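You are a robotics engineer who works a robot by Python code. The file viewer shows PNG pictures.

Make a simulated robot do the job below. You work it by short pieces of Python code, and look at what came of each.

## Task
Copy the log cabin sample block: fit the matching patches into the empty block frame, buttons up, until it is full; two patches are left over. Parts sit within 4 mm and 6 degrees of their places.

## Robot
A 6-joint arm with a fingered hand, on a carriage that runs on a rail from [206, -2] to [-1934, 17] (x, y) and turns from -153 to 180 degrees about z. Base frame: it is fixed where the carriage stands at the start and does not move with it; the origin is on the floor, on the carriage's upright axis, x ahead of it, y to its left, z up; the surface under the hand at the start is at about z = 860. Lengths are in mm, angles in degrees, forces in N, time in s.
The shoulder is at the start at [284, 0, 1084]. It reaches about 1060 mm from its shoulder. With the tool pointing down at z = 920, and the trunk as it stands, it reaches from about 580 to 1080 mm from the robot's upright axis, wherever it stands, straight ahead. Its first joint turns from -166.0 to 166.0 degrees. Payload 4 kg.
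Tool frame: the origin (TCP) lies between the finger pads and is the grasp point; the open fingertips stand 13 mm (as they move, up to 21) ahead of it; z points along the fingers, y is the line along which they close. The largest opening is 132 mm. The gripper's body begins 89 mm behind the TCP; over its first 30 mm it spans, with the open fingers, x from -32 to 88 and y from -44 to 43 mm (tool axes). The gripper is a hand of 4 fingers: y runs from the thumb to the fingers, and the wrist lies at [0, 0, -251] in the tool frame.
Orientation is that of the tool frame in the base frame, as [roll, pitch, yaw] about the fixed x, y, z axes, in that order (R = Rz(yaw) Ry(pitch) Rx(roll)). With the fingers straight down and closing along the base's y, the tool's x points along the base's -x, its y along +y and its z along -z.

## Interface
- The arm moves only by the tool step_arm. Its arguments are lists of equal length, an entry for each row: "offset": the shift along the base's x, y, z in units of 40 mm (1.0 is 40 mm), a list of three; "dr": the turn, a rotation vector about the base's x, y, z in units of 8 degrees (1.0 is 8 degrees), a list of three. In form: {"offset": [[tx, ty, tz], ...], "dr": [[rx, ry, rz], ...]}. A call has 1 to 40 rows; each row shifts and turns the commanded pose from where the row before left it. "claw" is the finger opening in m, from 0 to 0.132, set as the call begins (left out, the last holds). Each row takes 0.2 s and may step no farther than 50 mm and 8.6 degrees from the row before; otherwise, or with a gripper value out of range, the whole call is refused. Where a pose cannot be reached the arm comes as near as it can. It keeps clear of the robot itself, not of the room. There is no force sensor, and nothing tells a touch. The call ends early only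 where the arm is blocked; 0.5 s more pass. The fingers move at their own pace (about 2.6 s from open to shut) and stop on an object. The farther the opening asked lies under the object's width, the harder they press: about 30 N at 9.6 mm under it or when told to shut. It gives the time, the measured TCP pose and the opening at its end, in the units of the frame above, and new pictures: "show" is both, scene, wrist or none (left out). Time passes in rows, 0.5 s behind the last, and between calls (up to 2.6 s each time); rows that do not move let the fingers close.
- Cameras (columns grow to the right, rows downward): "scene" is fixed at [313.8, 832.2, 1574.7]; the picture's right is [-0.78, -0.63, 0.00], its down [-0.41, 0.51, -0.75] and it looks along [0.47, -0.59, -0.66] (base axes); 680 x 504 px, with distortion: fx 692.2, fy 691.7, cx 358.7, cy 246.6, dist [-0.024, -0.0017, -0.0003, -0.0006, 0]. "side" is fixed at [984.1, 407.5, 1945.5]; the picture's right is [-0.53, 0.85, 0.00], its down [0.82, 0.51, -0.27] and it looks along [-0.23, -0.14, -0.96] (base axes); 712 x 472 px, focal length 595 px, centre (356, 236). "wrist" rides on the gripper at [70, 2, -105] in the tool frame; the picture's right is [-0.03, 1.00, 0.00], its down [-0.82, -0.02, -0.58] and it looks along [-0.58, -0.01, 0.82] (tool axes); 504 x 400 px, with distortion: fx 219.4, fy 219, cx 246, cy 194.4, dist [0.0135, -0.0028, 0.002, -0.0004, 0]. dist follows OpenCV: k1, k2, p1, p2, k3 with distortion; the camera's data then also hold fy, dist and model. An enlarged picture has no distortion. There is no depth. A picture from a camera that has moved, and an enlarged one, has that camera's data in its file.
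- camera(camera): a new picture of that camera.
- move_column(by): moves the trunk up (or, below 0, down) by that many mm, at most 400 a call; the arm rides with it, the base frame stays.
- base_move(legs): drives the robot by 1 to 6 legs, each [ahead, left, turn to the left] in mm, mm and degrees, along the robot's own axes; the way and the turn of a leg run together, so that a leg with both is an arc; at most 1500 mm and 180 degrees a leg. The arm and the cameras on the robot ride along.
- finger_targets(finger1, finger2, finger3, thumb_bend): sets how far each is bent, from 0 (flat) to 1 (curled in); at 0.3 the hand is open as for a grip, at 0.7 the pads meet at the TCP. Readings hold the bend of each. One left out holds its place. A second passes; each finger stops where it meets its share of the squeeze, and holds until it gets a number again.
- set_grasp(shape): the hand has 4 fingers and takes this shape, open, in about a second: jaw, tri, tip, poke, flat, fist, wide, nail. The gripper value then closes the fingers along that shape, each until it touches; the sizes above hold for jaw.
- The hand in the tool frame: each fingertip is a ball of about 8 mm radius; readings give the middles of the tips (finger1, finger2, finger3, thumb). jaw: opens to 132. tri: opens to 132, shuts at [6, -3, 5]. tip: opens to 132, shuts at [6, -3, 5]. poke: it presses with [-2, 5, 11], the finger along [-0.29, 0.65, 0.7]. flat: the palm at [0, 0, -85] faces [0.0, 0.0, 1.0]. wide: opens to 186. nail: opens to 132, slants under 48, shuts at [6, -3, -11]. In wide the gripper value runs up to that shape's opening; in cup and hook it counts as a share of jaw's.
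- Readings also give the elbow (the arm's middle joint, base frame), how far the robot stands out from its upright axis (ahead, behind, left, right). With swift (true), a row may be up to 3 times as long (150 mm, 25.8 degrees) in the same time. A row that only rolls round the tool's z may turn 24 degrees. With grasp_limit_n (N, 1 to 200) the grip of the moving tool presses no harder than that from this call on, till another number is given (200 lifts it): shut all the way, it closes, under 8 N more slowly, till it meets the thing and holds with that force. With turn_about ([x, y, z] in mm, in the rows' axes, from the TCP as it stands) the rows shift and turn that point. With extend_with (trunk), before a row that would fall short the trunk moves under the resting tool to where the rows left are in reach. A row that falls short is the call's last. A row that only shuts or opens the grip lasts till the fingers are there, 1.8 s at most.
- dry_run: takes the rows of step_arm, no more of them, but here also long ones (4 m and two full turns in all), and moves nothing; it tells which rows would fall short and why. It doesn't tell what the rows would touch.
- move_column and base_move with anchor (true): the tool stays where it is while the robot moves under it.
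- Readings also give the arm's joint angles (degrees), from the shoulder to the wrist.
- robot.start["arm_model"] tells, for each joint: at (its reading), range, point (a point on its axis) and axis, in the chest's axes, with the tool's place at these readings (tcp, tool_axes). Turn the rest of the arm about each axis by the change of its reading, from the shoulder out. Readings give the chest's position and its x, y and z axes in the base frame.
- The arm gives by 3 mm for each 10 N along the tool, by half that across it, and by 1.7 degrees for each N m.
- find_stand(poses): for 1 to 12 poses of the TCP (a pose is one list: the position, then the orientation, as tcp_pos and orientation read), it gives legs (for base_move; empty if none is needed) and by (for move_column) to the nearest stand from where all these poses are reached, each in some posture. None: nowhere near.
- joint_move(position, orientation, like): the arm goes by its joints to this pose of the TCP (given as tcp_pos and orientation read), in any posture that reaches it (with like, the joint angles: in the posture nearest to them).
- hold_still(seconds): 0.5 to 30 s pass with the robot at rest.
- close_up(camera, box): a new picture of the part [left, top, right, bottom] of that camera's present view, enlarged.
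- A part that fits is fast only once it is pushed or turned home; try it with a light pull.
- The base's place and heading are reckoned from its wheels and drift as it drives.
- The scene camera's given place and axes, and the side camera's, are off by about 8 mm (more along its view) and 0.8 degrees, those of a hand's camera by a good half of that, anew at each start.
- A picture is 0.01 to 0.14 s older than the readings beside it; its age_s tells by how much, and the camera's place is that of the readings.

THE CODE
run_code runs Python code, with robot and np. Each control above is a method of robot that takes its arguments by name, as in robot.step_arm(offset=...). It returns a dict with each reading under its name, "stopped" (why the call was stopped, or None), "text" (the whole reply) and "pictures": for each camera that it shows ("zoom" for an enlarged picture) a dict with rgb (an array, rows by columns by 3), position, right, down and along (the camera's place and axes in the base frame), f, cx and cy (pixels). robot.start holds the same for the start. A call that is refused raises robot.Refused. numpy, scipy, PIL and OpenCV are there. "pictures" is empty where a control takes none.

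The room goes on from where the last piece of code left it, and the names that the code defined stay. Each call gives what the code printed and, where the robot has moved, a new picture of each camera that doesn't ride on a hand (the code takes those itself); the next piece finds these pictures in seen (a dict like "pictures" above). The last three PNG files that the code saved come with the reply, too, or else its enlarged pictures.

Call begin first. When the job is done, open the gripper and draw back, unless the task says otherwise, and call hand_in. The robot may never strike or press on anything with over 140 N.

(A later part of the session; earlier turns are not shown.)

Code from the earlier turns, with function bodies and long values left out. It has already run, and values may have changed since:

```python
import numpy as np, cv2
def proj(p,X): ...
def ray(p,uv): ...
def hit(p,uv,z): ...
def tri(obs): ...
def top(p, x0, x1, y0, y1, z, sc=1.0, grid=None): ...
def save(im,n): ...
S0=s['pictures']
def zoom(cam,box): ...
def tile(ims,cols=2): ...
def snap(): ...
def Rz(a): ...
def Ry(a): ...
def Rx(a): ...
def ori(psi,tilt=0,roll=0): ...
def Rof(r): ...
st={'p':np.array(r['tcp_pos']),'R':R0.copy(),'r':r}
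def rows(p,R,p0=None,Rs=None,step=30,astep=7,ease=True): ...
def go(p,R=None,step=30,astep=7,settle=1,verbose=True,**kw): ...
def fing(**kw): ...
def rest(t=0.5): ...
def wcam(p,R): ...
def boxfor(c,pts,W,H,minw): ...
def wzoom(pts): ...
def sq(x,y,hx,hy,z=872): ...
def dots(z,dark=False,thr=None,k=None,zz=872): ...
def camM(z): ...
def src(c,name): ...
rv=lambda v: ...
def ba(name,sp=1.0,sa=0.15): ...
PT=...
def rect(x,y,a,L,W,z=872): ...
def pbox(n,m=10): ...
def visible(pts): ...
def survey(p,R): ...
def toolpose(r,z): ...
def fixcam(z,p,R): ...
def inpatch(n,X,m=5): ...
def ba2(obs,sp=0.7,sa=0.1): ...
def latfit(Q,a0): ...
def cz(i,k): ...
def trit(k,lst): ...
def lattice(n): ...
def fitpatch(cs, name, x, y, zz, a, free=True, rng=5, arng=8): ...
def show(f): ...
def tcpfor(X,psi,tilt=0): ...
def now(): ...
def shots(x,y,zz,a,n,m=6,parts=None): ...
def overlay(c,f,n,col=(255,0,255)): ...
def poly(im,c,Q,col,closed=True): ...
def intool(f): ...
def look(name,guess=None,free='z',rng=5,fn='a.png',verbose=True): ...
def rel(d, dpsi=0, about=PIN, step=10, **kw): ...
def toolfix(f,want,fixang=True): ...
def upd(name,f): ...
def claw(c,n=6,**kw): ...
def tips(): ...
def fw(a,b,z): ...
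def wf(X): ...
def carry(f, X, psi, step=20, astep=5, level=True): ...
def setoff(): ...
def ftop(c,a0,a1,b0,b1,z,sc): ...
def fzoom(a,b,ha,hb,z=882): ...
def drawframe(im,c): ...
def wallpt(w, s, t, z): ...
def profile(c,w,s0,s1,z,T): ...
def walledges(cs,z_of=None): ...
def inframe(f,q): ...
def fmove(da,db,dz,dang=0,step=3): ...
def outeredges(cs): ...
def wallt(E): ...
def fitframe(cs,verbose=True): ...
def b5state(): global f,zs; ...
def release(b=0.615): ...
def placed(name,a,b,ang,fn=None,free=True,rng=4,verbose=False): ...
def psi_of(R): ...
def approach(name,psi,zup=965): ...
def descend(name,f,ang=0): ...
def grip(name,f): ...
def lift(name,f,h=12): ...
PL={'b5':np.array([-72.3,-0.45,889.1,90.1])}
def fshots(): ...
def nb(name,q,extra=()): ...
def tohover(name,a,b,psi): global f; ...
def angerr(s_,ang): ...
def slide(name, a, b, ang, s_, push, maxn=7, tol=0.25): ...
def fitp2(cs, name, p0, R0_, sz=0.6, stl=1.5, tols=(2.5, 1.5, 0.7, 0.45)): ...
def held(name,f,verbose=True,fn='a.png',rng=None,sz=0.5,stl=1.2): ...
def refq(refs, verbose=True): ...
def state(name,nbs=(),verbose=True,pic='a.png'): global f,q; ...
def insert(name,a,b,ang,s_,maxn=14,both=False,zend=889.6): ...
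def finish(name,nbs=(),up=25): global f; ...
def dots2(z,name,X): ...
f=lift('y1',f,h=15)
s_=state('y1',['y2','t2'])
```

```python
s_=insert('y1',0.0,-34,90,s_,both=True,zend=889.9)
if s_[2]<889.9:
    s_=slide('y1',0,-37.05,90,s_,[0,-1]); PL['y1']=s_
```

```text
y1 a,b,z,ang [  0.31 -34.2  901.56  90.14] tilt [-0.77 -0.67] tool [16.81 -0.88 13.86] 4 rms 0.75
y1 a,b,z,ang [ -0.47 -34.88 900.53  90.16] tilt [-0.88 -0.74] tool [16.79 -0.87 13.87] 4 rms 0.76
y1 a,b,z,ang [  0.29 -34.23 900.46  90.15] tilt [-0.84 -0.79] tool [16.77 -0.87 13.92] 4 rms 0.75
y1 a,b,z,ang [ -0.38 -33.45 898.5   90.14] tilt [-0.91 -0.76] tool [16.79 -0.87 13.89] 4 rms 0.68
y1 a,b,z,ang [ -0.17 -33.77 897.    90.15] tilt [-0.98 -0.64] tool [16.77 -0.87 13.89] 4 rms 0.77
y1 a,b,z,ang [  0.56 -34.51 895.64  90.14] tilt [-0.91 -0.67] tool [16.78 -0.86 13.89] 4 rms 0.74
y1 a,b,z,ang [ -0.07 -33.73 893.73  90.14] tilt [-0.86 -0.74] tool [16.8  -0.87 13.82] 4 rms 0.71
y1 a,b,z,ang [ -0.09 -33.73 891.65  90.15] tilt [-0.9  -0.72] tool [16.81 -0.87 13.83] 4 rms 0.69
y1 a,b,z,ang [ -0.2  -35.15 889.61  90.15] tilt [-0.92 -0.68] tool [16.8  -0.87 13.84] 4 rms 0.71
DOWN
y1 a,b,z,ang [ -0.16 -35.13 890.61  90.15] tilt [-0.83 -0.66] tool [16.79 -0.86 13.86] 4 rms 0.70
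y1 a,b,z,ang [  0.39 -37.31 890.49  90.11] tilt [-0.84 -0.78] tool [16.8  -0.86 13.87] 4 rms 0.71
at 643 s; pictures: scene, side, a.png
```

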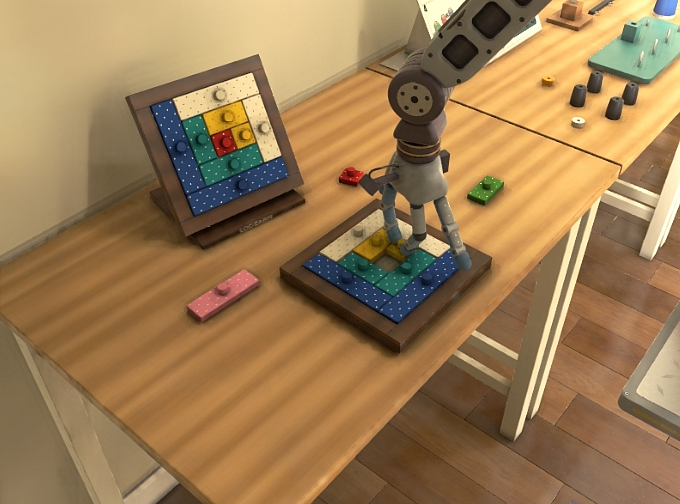

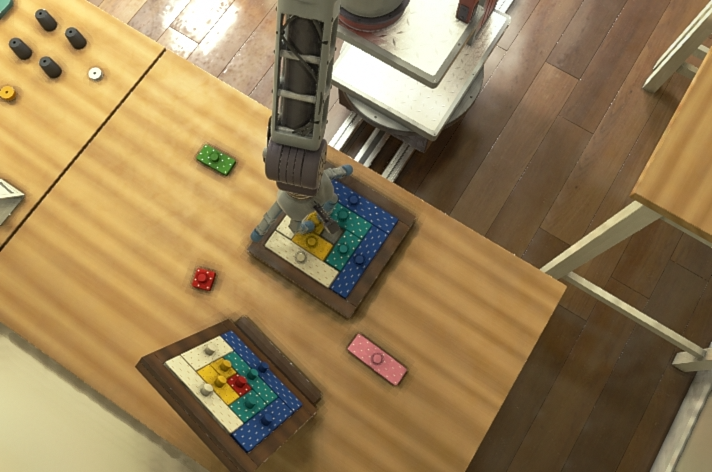

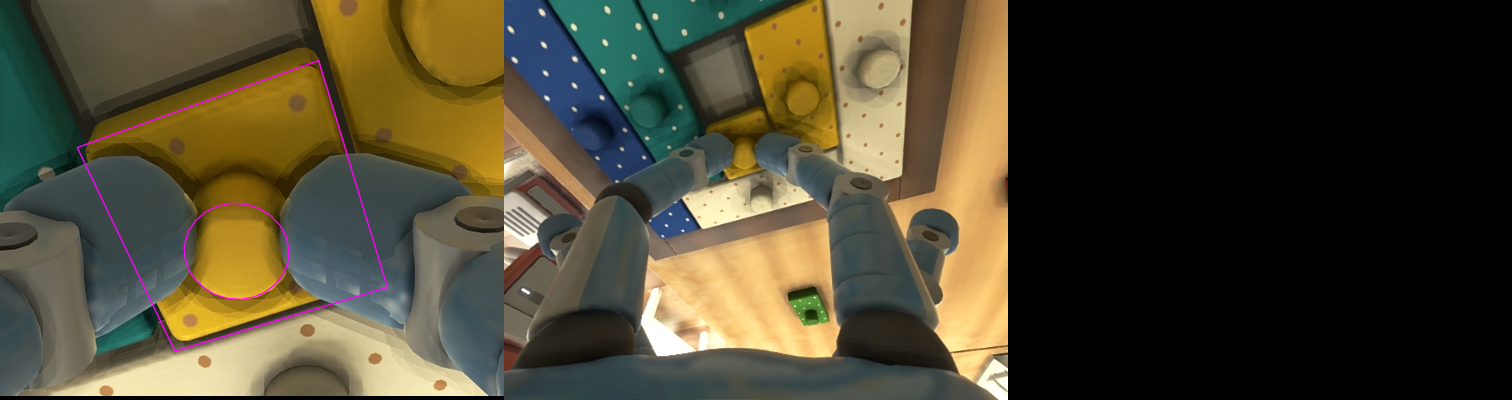

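```python
fmove(0,0,-1.0); s_=state('y1',verbose=False); PL['y1']=s_
finish('y1',['y2','t2'],up=30)
```

```text
y1 a,b,z,ang [  1.22 -36.73 888.99  90.02] tilt [-1.3 -1.3] tool [16.71 -0.74 13.73] 4 rms 0.69
  tips [[18.1, 22.8, 4.8], [-17.8, 103.0, -12.9], [-18.0, -107.2, -15.6], [19.5, -18.3, 2.6]] [0.61, 0.0, 0.0, 0.62] w 26.3 fingers
    ref b5 [-72.49  -0.05 889.27  90.03] 20 rms 0.27
    ref c4 [ 72.57 -18.56 889.05  90.01] 17 rms 0.23
    ref c3 [ -0.55 -72.82 888.97 180.04] 12 rms 0.40
    ref t3 [-37.01   0.57 889.25  90.02] 15 rms 0.22
PLACED y1 [  0.25 -36.32 889.09  90.7 ] 6 rms 0.15
    nb y2 [ 37.05 -19.08 889.13  90.  ] 13 rms 0.13
    nb t2 [ 16.56  36.89 889.24   0.04] 5 rms 0.09
at 648 s; pictures: scene, side, a.png
```

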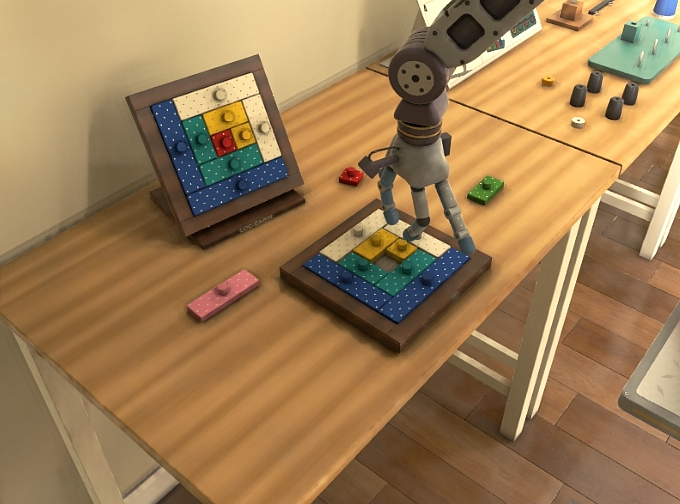

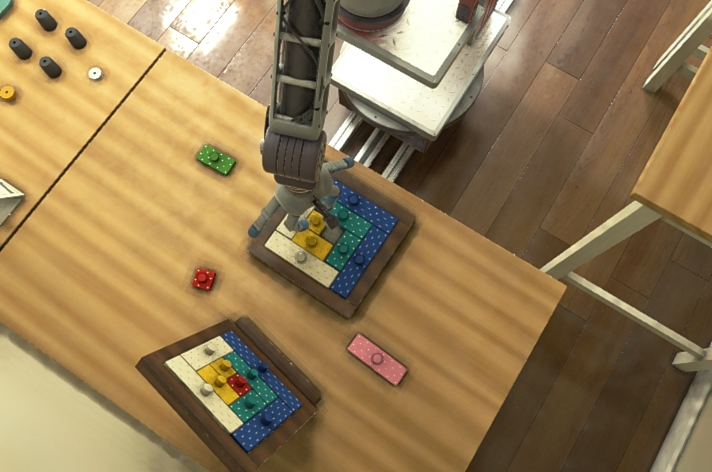

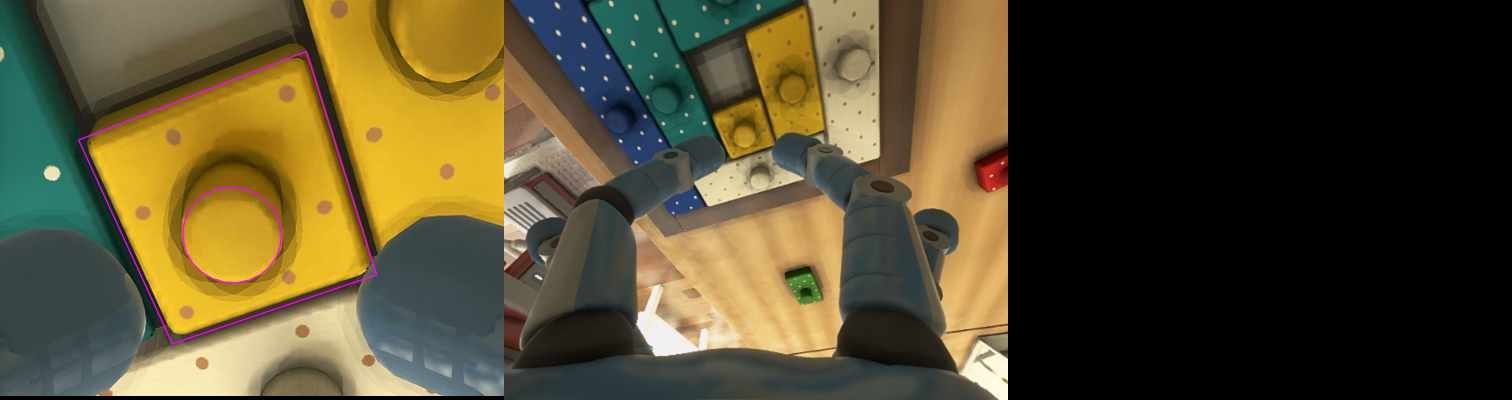

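```python
rel([0,0,965-st['p'][2]],step=20); go([830,30,965],ori(-50),verbose=False)
f=approach('r1',PT['r1'][2]-59-90)
```

```text
r1 p [952.03  54.64 873.8 ] a 107.79 tilt(long,cross) [-0.  0.] n 6 rms 0.15 | in tool [16.73 -1.01 52.92] ang 58.58
  tips [[17.7, 22.8, 4.7], [-18.3, 22.2, 4.9], [-18.5, -21.9, 5.7], [18.3, -22.0, 5.6]] [0.61, 0.62, 0.61, 0.62] w 27.5 tip
[-3.7, 47.8, 0.0, 73.5, -0.1, 58.6, -45.4]
at 658 s; pictures: scene, side, a.png
```

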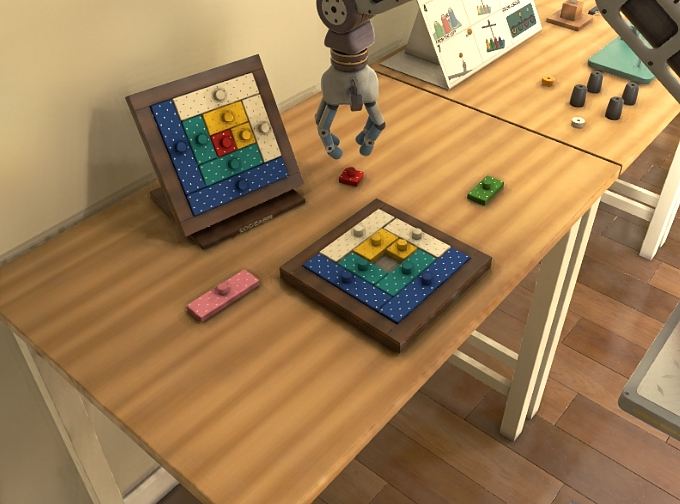

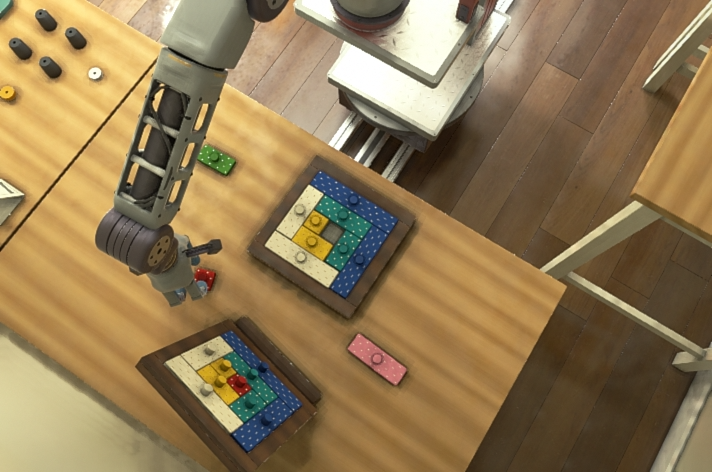

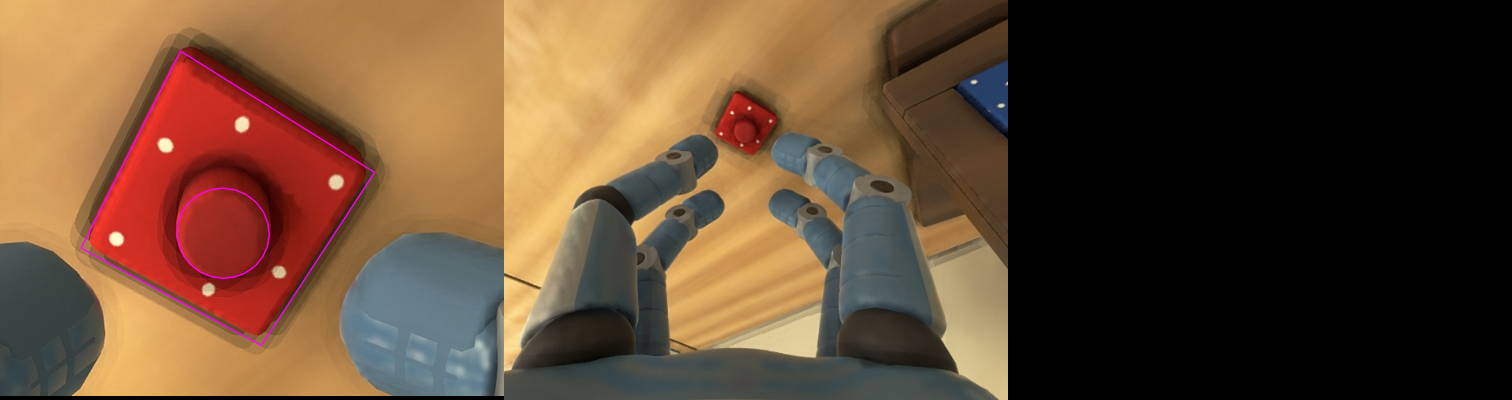

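```python
f=descend('r1',f,ang=59); f=grip('r1',f)
assert 7<st['r']['width']<14 and abs(f['tp'][0]-17.8)<2 and abs(f['tp'][1])<2.5
rel([0,0,10],step=4); rest(1); f=held('r1',f); tips()
```

```text
r1 p [952.97  54.21 873.53] a 107.84 tilt(long,cross) [-0. -0.] n 6 rms 0.40 | in tool [17.41  1.13 24.  ] ang 59.15
r1 p [952.57  54.27 873.79] a 107.77 tilt(long,cross) [-0.  0.] n 5 rms 0.57 | in tool [17.85 -0.26 16.43] ang 59.13
r1 p [952.93  54.5  875.06] a 107.70 tilt(long,cross) [-0.  0.] n 4 rms 0.23 | in tool [17.92 -0.19 14.16] ang 59.07
r1 p [953.35  54.48 875.12] a 106.38 tilt(long,cross) [-0.1 -0.4] n 3 rms 0.04 | in tool [17.64  0.04 14.11] ang 57.75
  tips [[17.8, 13.4, 5.2], [-18.4, 9.2, 4.9], [-18.9, -8.5, 3.7], [17.9, -11.8, 5.1]] [0.66, 0.7, 0.7, 0.67] w 9.2 tip
r1 p [953.7   54.3  883.39] a 105.33 tilt(long,cross) [ 0.1 -0.6] n 3 rms 0.04 | in tool [17.45  0.14 14.16] ang 56.71
  tips [[17.8, 13.4, 5.2], [-18.5, 7.9, 2.5], [-18.5, -7.4, 4.3], [17.9, -12.3, 6.2]] [0.66, 0.7, 0.7, 0.68] w 7.6 tip
at 669 s; pictures: scene, side, a.png
```

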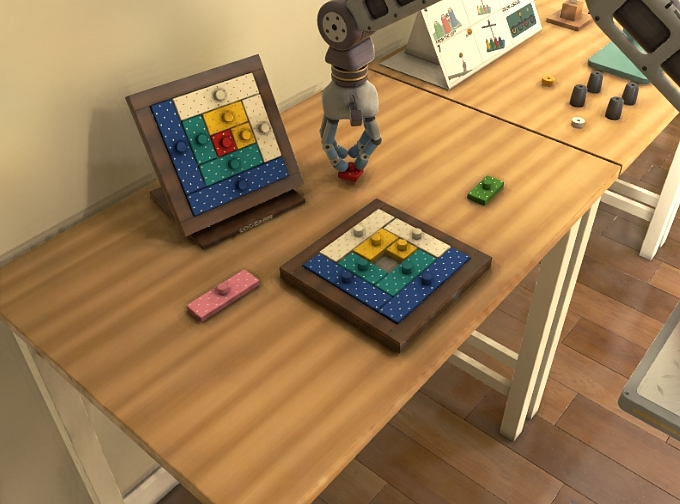

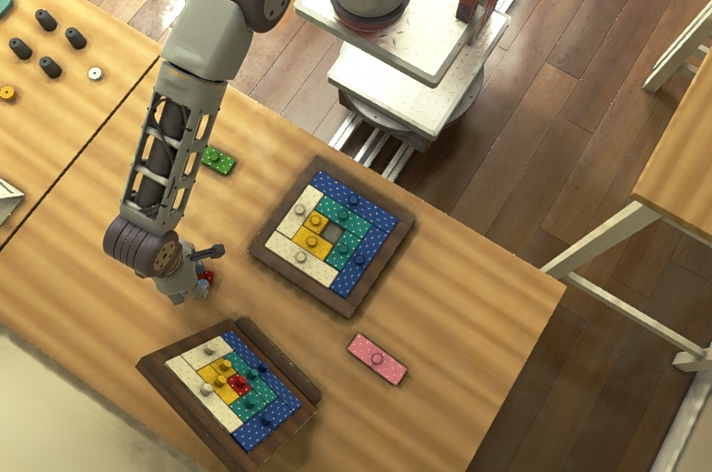

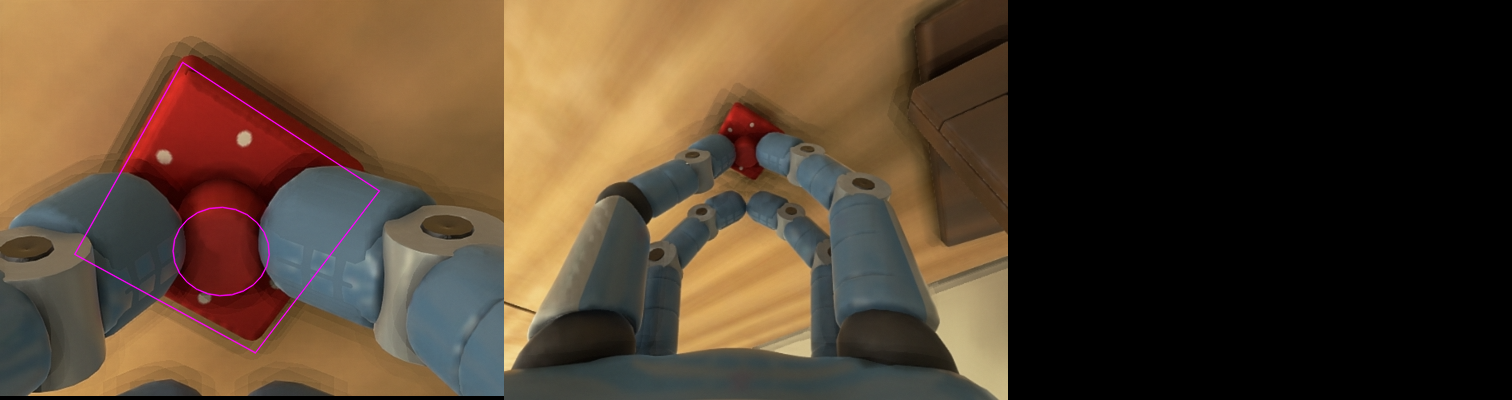

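```python
rel([0,0,10],step=5); rel([-70,-70,0],step=15); f=held('r1',f)
f=lift('r1',f,h=3); rest(2); f=held('r1',f)
assert f['tp'][2]<15
REFS=['b5','b4','c4','c3','t3']
tohover('r1',0,0.4,0); s_=state('r1',['y2','t2','y1']); print(psi_of(st['R'])); tips()
```

```text
r1 p [884.38 -15.94 893.78] a 104.73 tilt(long,cross) [ 0.5 -1. ] n 3 rms 0.08 | in tool [17.25  0.41 14.34] ang 56.09
r1 p [883.3  -16.01 897.42] a 104.69 tilt(long,cross) [-1.4  2.2] n 4 rms 0.19 | in tool [17.13 -0.51 14.41] ang 56.03
  tips [[18.3, 13.9, 6.6], [-17.6, 102.7, -12.8], [-18.3, -102.0, -13.5], [17.6, -12.3, 5.5]] [0.66, 0.0, 0.0, 0.67] w 12.0 fingers
r1 p [883.3  -16.01 897.48] a 104.69 tilt(long,cross) [-1.7  2.7] n 4 rms 0.13 | in tool [17.14 -0.51 14.41] ang 56.02
r1 p [755.86 211.24 935.72] a 89.05 tilt(long,cross) [-1.7  3.2] n 4 rms 0.17 | in tool [17.06 -0.48 14.45] ang 55.93
    ref b5 [-72.52   0.   889.3   90.03] 24 rms 0.15
    ref b4 [ 16.93  72.46 889.04  -0.01] 20 rms 0.18
    ref c4 [ 72.6  -18.64 889.16  90.05] 21 rms 0.16
    ref c3 [ -0.51 -72.76 889.09 180.  ] 13 rms 0.13
    ref t3 [-37.04   0.57 889.14  90.05] 19 rms 0.17
r1 a,b,z,ang [  0.03  -0.69 908.23  90.53] tilt [-1.91  3.51] tool [17.07 -0.48 14.46] 4 rms 0.13
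    nb y2 [ 36.85 -18.79 889.75  90.09] 7 rms 0.43
    nb t2 [ 16.56  36.84 889.2    0.03] 14 rms 0.13
    nb y1 [  0.41 -35.85 889.09  88.7 ] 1 rms 0.00
-57.29142131590421
  tips [[18.3, 13.9, 6.6], [-17.6, 102.7, -12.8], [-18.3, -102.0, -13.5], [17.6, -12.3, 5.5]] [0.66, 0.0, 0.0, 0.67] w 12.0 fingers
at 690 s; pictures: scene, side, a.png
```

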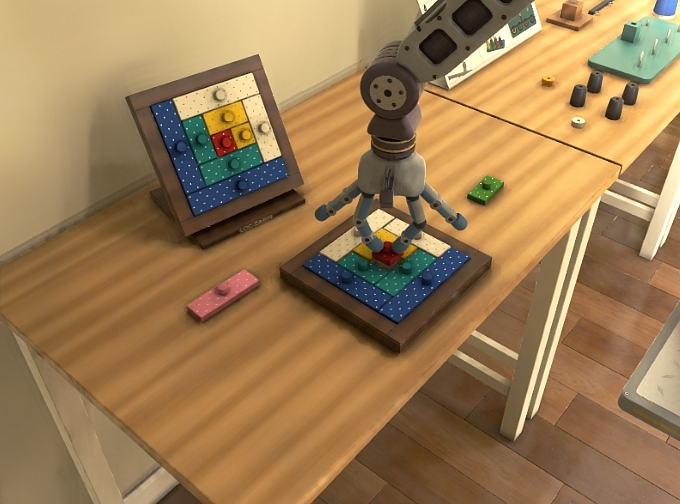

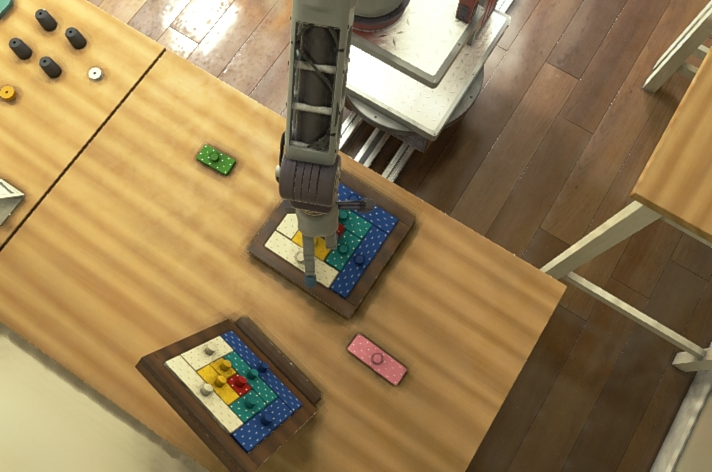

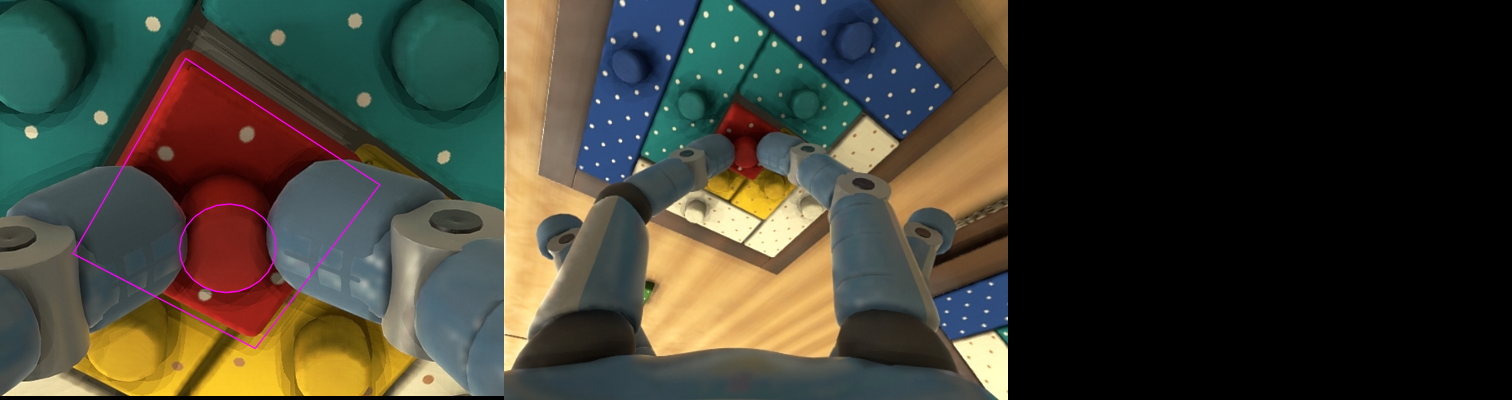

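```python
n_=f['R'][:,2]*np.sign(f['R'][2,2]); ax=np.cross(n_,[0,0,1]); ang=np.degrees(np.arcsin(np.linalg.norm(ax)))*0.8; print(ang,ax/np.linalg.norm(ax))
Rn=rv(ax/np.linalg.norm(ax)*ang)@st['R']; go(st['p']+st['R']@f['tp']-Rn@f['tp'],Rn,astep=1.5,verbose=False)
s_=state('r1',verbose=False)
for k in range(3):
    e=np.array([0,0.4])-s_[:2]; fmove(e[0]*0.7,e[1]*0.7,(901.3-s_[2]),angerr(s_,90.2) if abs(angerr(s_,90.2))>0.35 else 0); s_=state('r1',verbose=False)
    if np.abs(s_[:2]-[0,0.4]).max()<0.6 and abs(s_[2]-901.3)<1.2: break
save(zoom('scene',[335,210,448,295])['rgb'],'d.png')
```

```text
3.200974146175968 [ 0.46403504 -0.88581684  0.        ]
r1 a,b,z,ang [ -0.21  -1.65 906.99  90.46] tilt [-0.44  0.63] tool [17.07 -0.48 14.45] 4 rms 0.15
r1 a,b,z,ang [ -0.1    0.28 901.46  90.46] tilt [-0.52  0.79] tool [17.09 -0.49 14.43] 4 rms 0.12
at 693 s; pictures: scene, side, a.png, d.png
```

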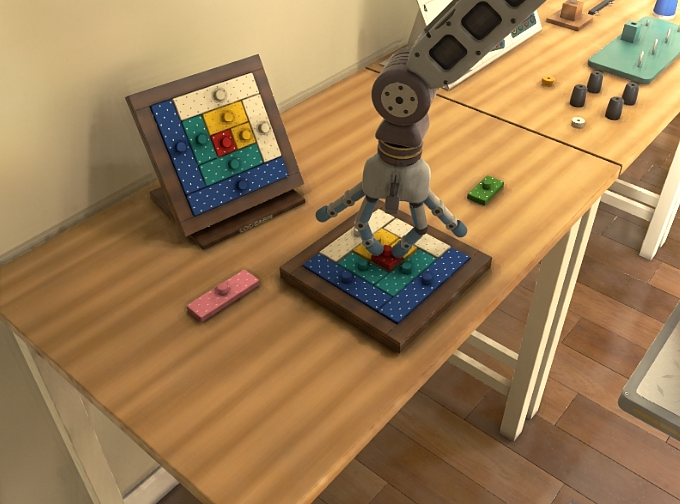

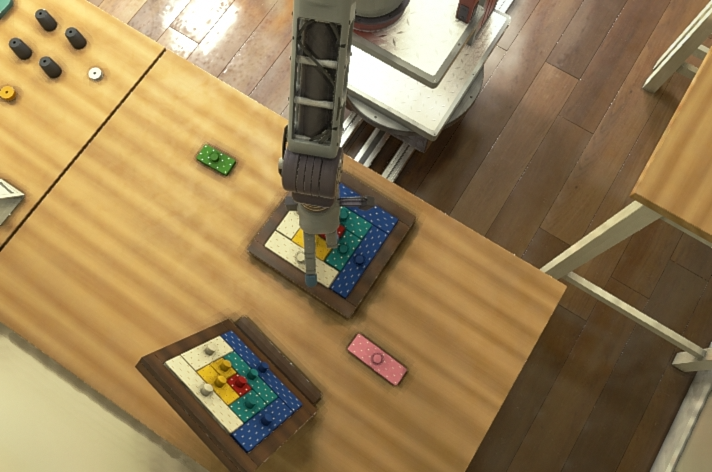

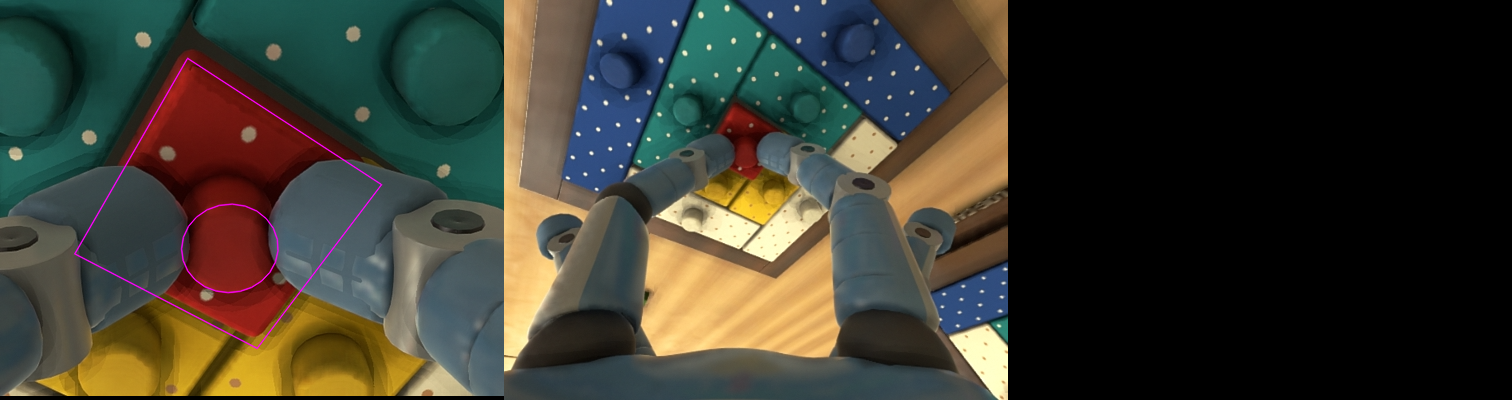

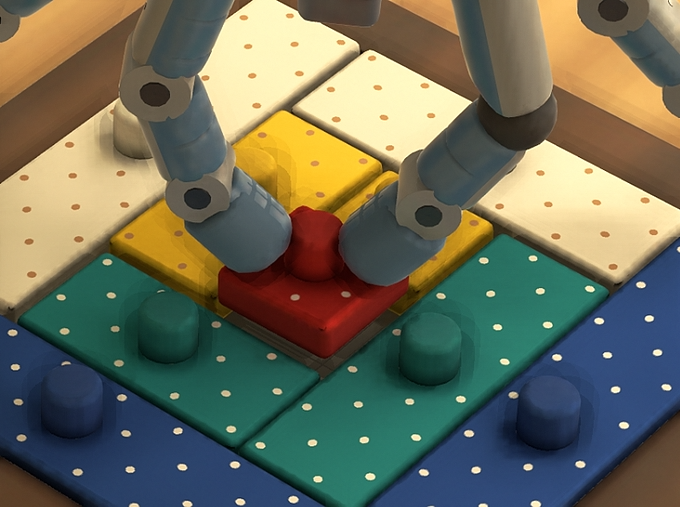

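```python
s_=insert('r1',0.0,0.4,90.3,s_,both=True,zend=889.9)
save(zoom('scene',[335,210,448,295])['rgb'],'d.png')
```

```text
r1 a,b,z,ang [  0.64   0.92 899.44  90.43] tilt [-0.57  0.89] tool [17.09 -0.48 14.42] 4 rms 0.12
r1 a,b,z,ang [ -0.11   0.23 898.41  90.45] tilt [-0.5  0.8] tool [17.08 -0.48 14.41] 4 rms 0.15
r1 a,b,z,ang [ -0.11   0.26 896.36  90.44] tilt [-0.55  0.91] tool [17.08 -0.48 14.44] 4 rms 0.13
r1 a,b,z,ang [ -0.15   0.25 895.36  90.44] tilt [-0.52  0.83] tool [17.1  -0.49 14.41] 4 rms 0.14
r1 a,b,z,ang [ -0.13   0.26 893.33  90.45] tilt [-0.55  0.88] tool [17.07 -0.48 14.43] 4 rms 0.11
r1 a,b,z,ang [  0.63   0.94 891.27  90.43] tilt [-0.61  0.86] tool [17.08 -0.48 14.43] 4 rms 0.12
r1 a,b,z,ang [  0.02   0.25 889.42  90.58] tilt [-0.57 -0.09] tool [16.97 -0.37 14.37] 4 rms 0.14
DOWN
at 700 s; pictures: scene, side, a.png, d.png
```

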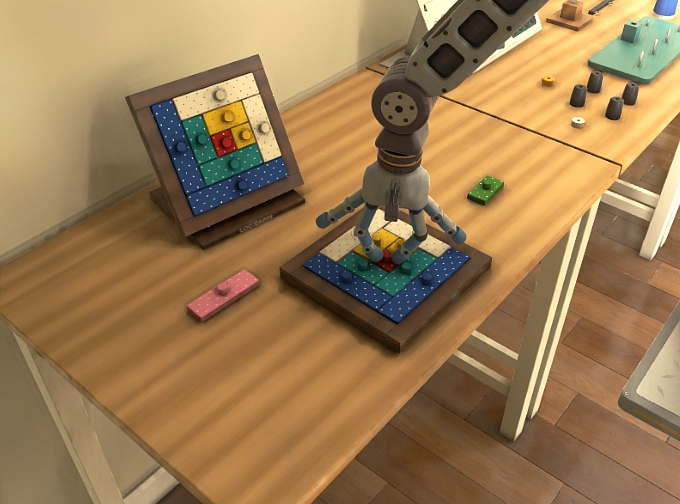

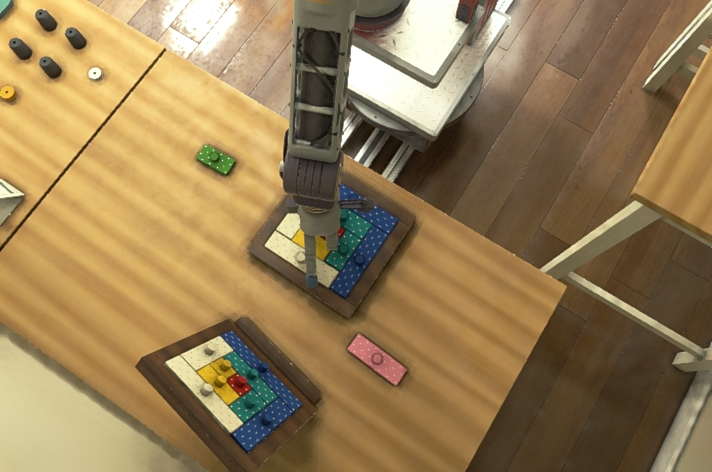

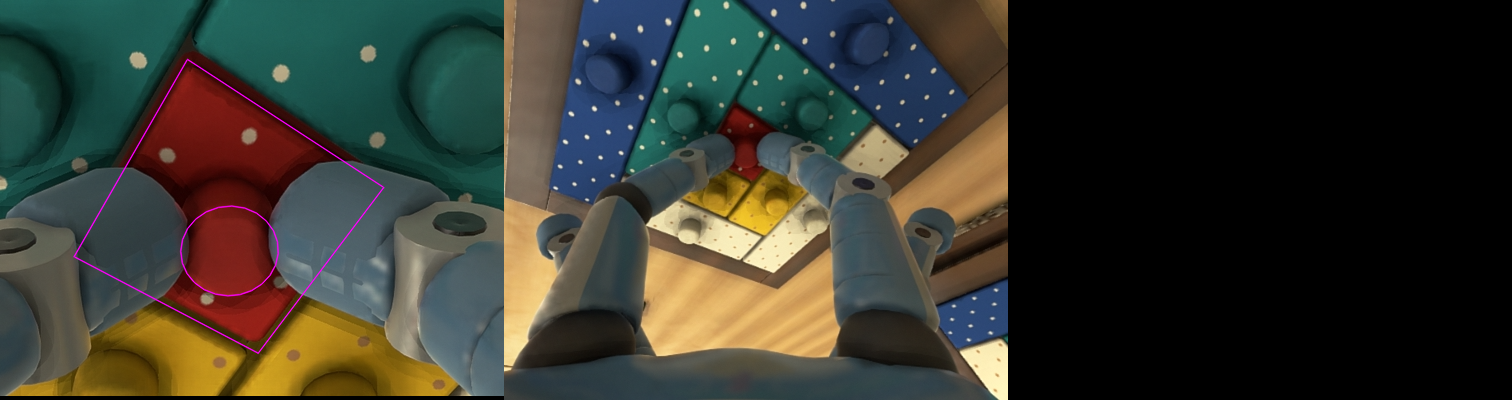

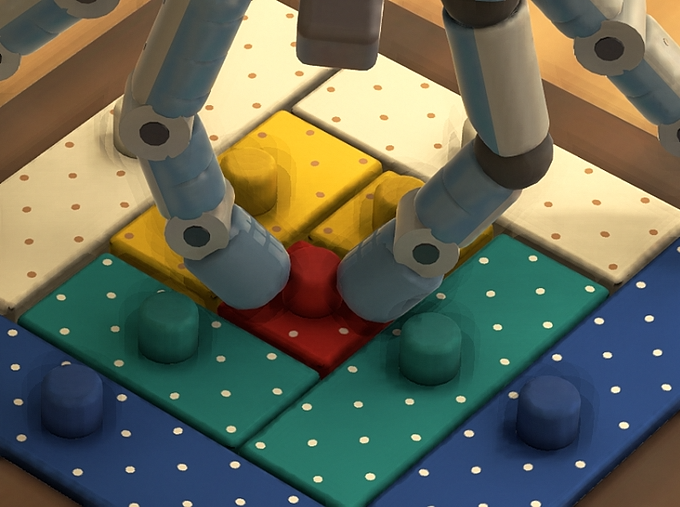

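```python
PL['r1']=s_; release(0.625); rel([0,0,30],step=6); rel([0,0,50],step=15)
fing(finger1=0.05,thumb_bend=0.05); go([765,210,990],ori(0,15),verbose=False); rest(2); now()
q=fitframe([fzoom(-85,-95,30,25),fzoom(-85,95,30,25),fzoom(100,0,30,60),fzoom(0,-110,50,20),fzoom(0,110,50,20),fzoom(-110,0,20,60)])
NOM=dict(b5=(-72,0,90),b4=(18,72,0),c4=(72,-18,90),c3=(0,-72,0),t3=(-36,0,90),t2=(18,36,0),y2=(36,-18,90),y1=(0,-36,0),r1=(0,0,0))
for k,(a,b,an) in NOM.items():
    g=placed(k,PL[k][0]+q[0],PL[k][1]+q[1],PL[k][3],free=True,rng=3);e=inframe(g,q)
    print(k,'off by',(e[:2]-[a,b]).round(1),'mm  angle %.1f  top z %.1f  tilt %s dots %d'%((e[3]-an+45)%90-45,e[2],g['tilt'].round(1),g['n']))
c=fzoom(0,0,115,115);save(ftop(c,-120,120,-120,120,889,3),'b.png')
```

```text
tips [[17.7, 20.9, 5.3], [-17.4, 106.0, -16.6], [-18.1, -106.3, -14.5], [17.8, -16.3, 2.0]] [0.62, 0.0, 0.0, 0.62] w 23.7 fingers
  frame offset [-0.42  0.65 -0.07 -0.35] edges [1, 24, 25, 6] med res 0.24
b5 off by [-0.4  0. ] mm  angle -0.0  top z 889.2  tilt [0.  0.2] dots 38
b4 off by [-0.9  0.5] mm  angle 0.0  top z 889.1  tilt [-0.1 -0. ] dots 30
c4 off by [ 0.8 -0.6] mm  angle -0.0  top z 888.9  tilt [-0. -0.] dots 28
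c3 off by [-0.5 -0.7] mm  angle -0.1  top z 889.0  tilt [ 0.2 -0.1] dots 21
t3 off by [-0.9  0.7] mm  angle -0.0  top z 889.1  tilt [0.1 0.2] dots 22
t2 off by [-1.3  0.9] mm  angle -0.0  top z 889.3  tilt [ 0.1 -0.2] dots 14
y2 off by [ 1.2 -1.1] mm  angle -0.0  top z 889.1  tilt [0.  0.1] dots 14
y1 off by [ 0.3 -0.2] mm  angle 0.6  top z 889.3  tilt [0.6 0.5] dots 6
r1 off by [-0.7 -0. ] mm  angle 0.9  top z 889.1  tilt [ 0.8 -0.2] dots 6
at 717 s; pictures: scene, side, b.png
```

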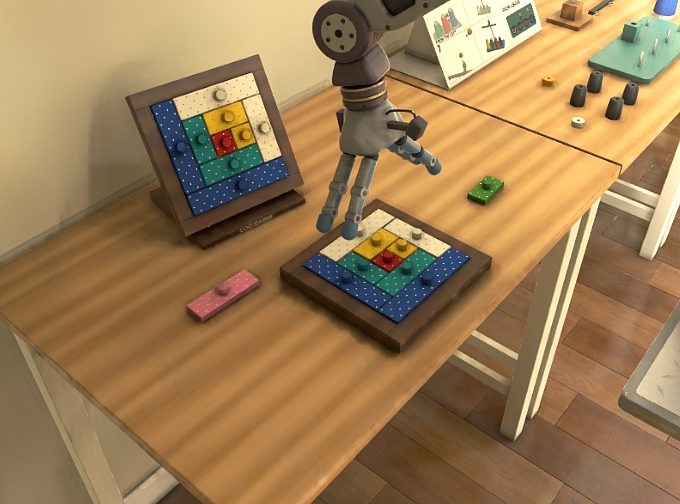

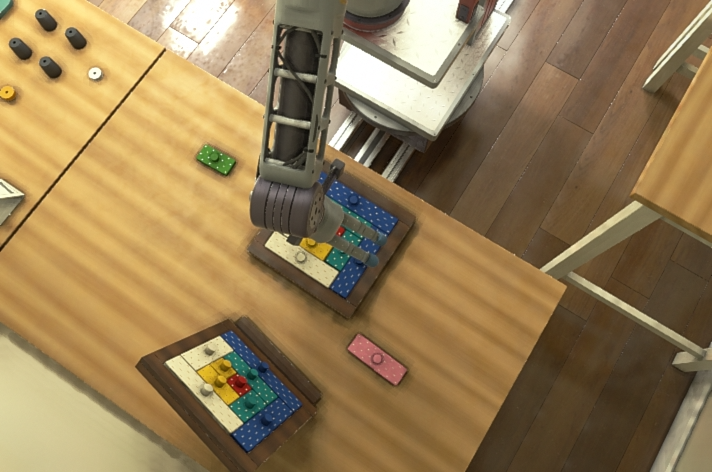

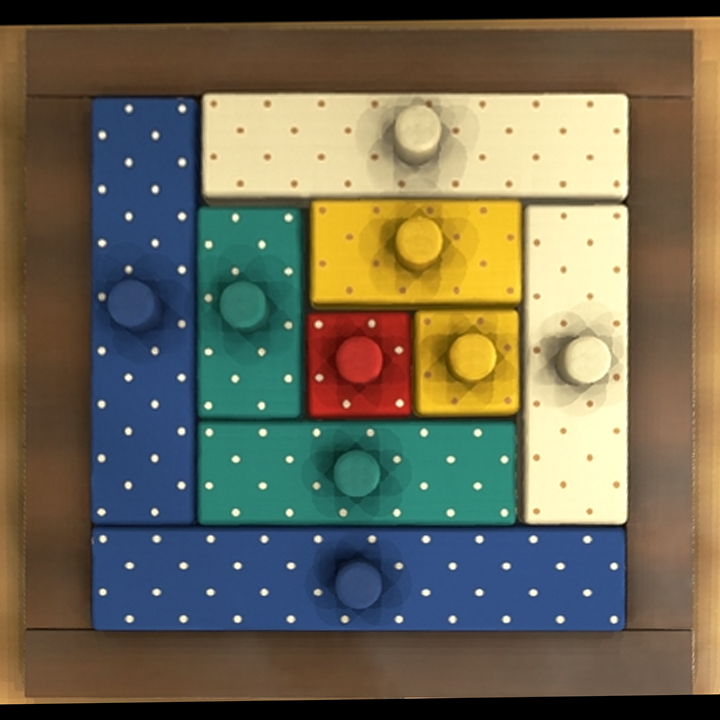

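```python
go([700,170,1080],ori(0),verbose=False); robot.set_grasp(shape='jaw'); go([613.8,117.7,1106.8],ori(0),claw=0.132); r=rest(3); print(r['width'],r['shape'])
out=[]
for cam in('side','scene'):
    p=robot.camera(camera=cam)['pictures'][cam];d=np.abs(p['rgb'].astype(int)-S0[cam]['rgb'].astype(int)).max(2)
    out.append(np.repeat(np.clip(d*3,0,255).astype(np.uint8)[...,None],3,2))
save(tile(out,2),'a.png'); save(zoom('scene',[110,40,510,360])['rgb'],'b.png')
```

```text
at [611.4, 115.1, 1105.1] err [-2.4 -2.6 -1.7] [-0.2 -0.1  0.4] w 131.4 stop None
131.4 jaw
at 724 s; pictures: scene, side, a.png, b.png
```

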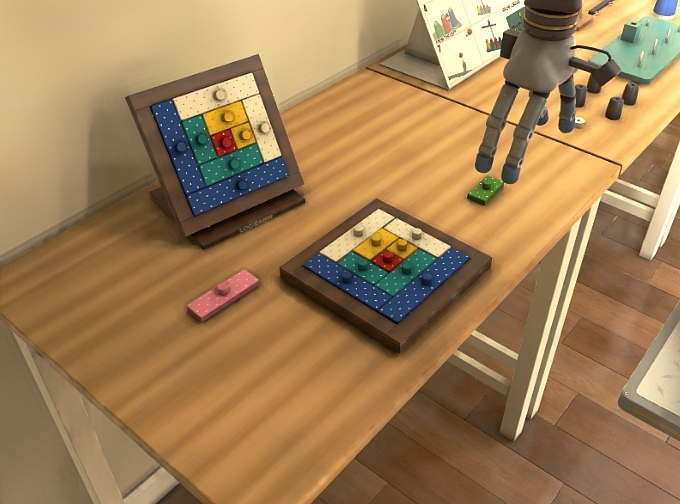

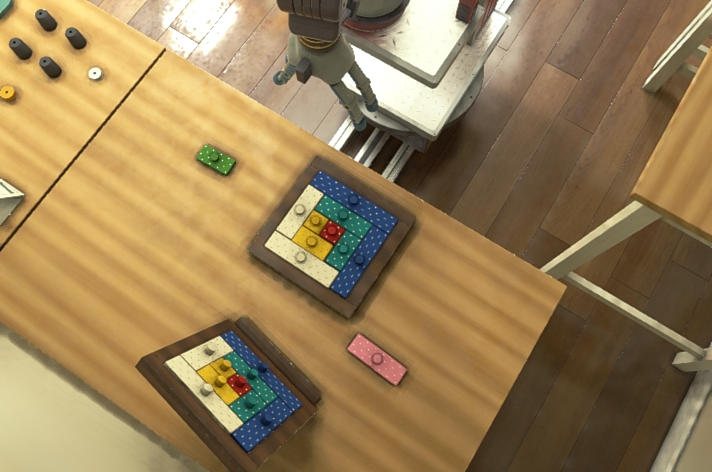

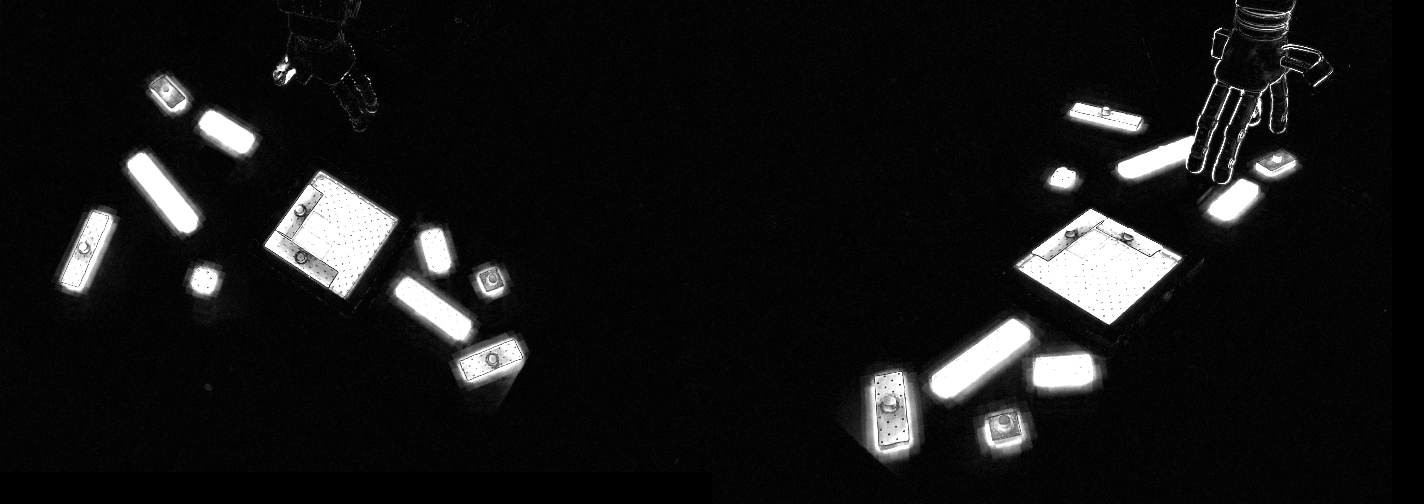

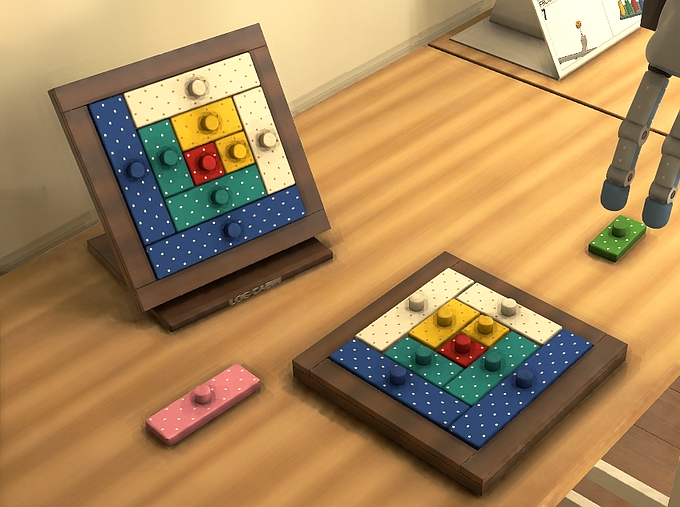

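Request:
hand_in()

```text
Handed in.
```

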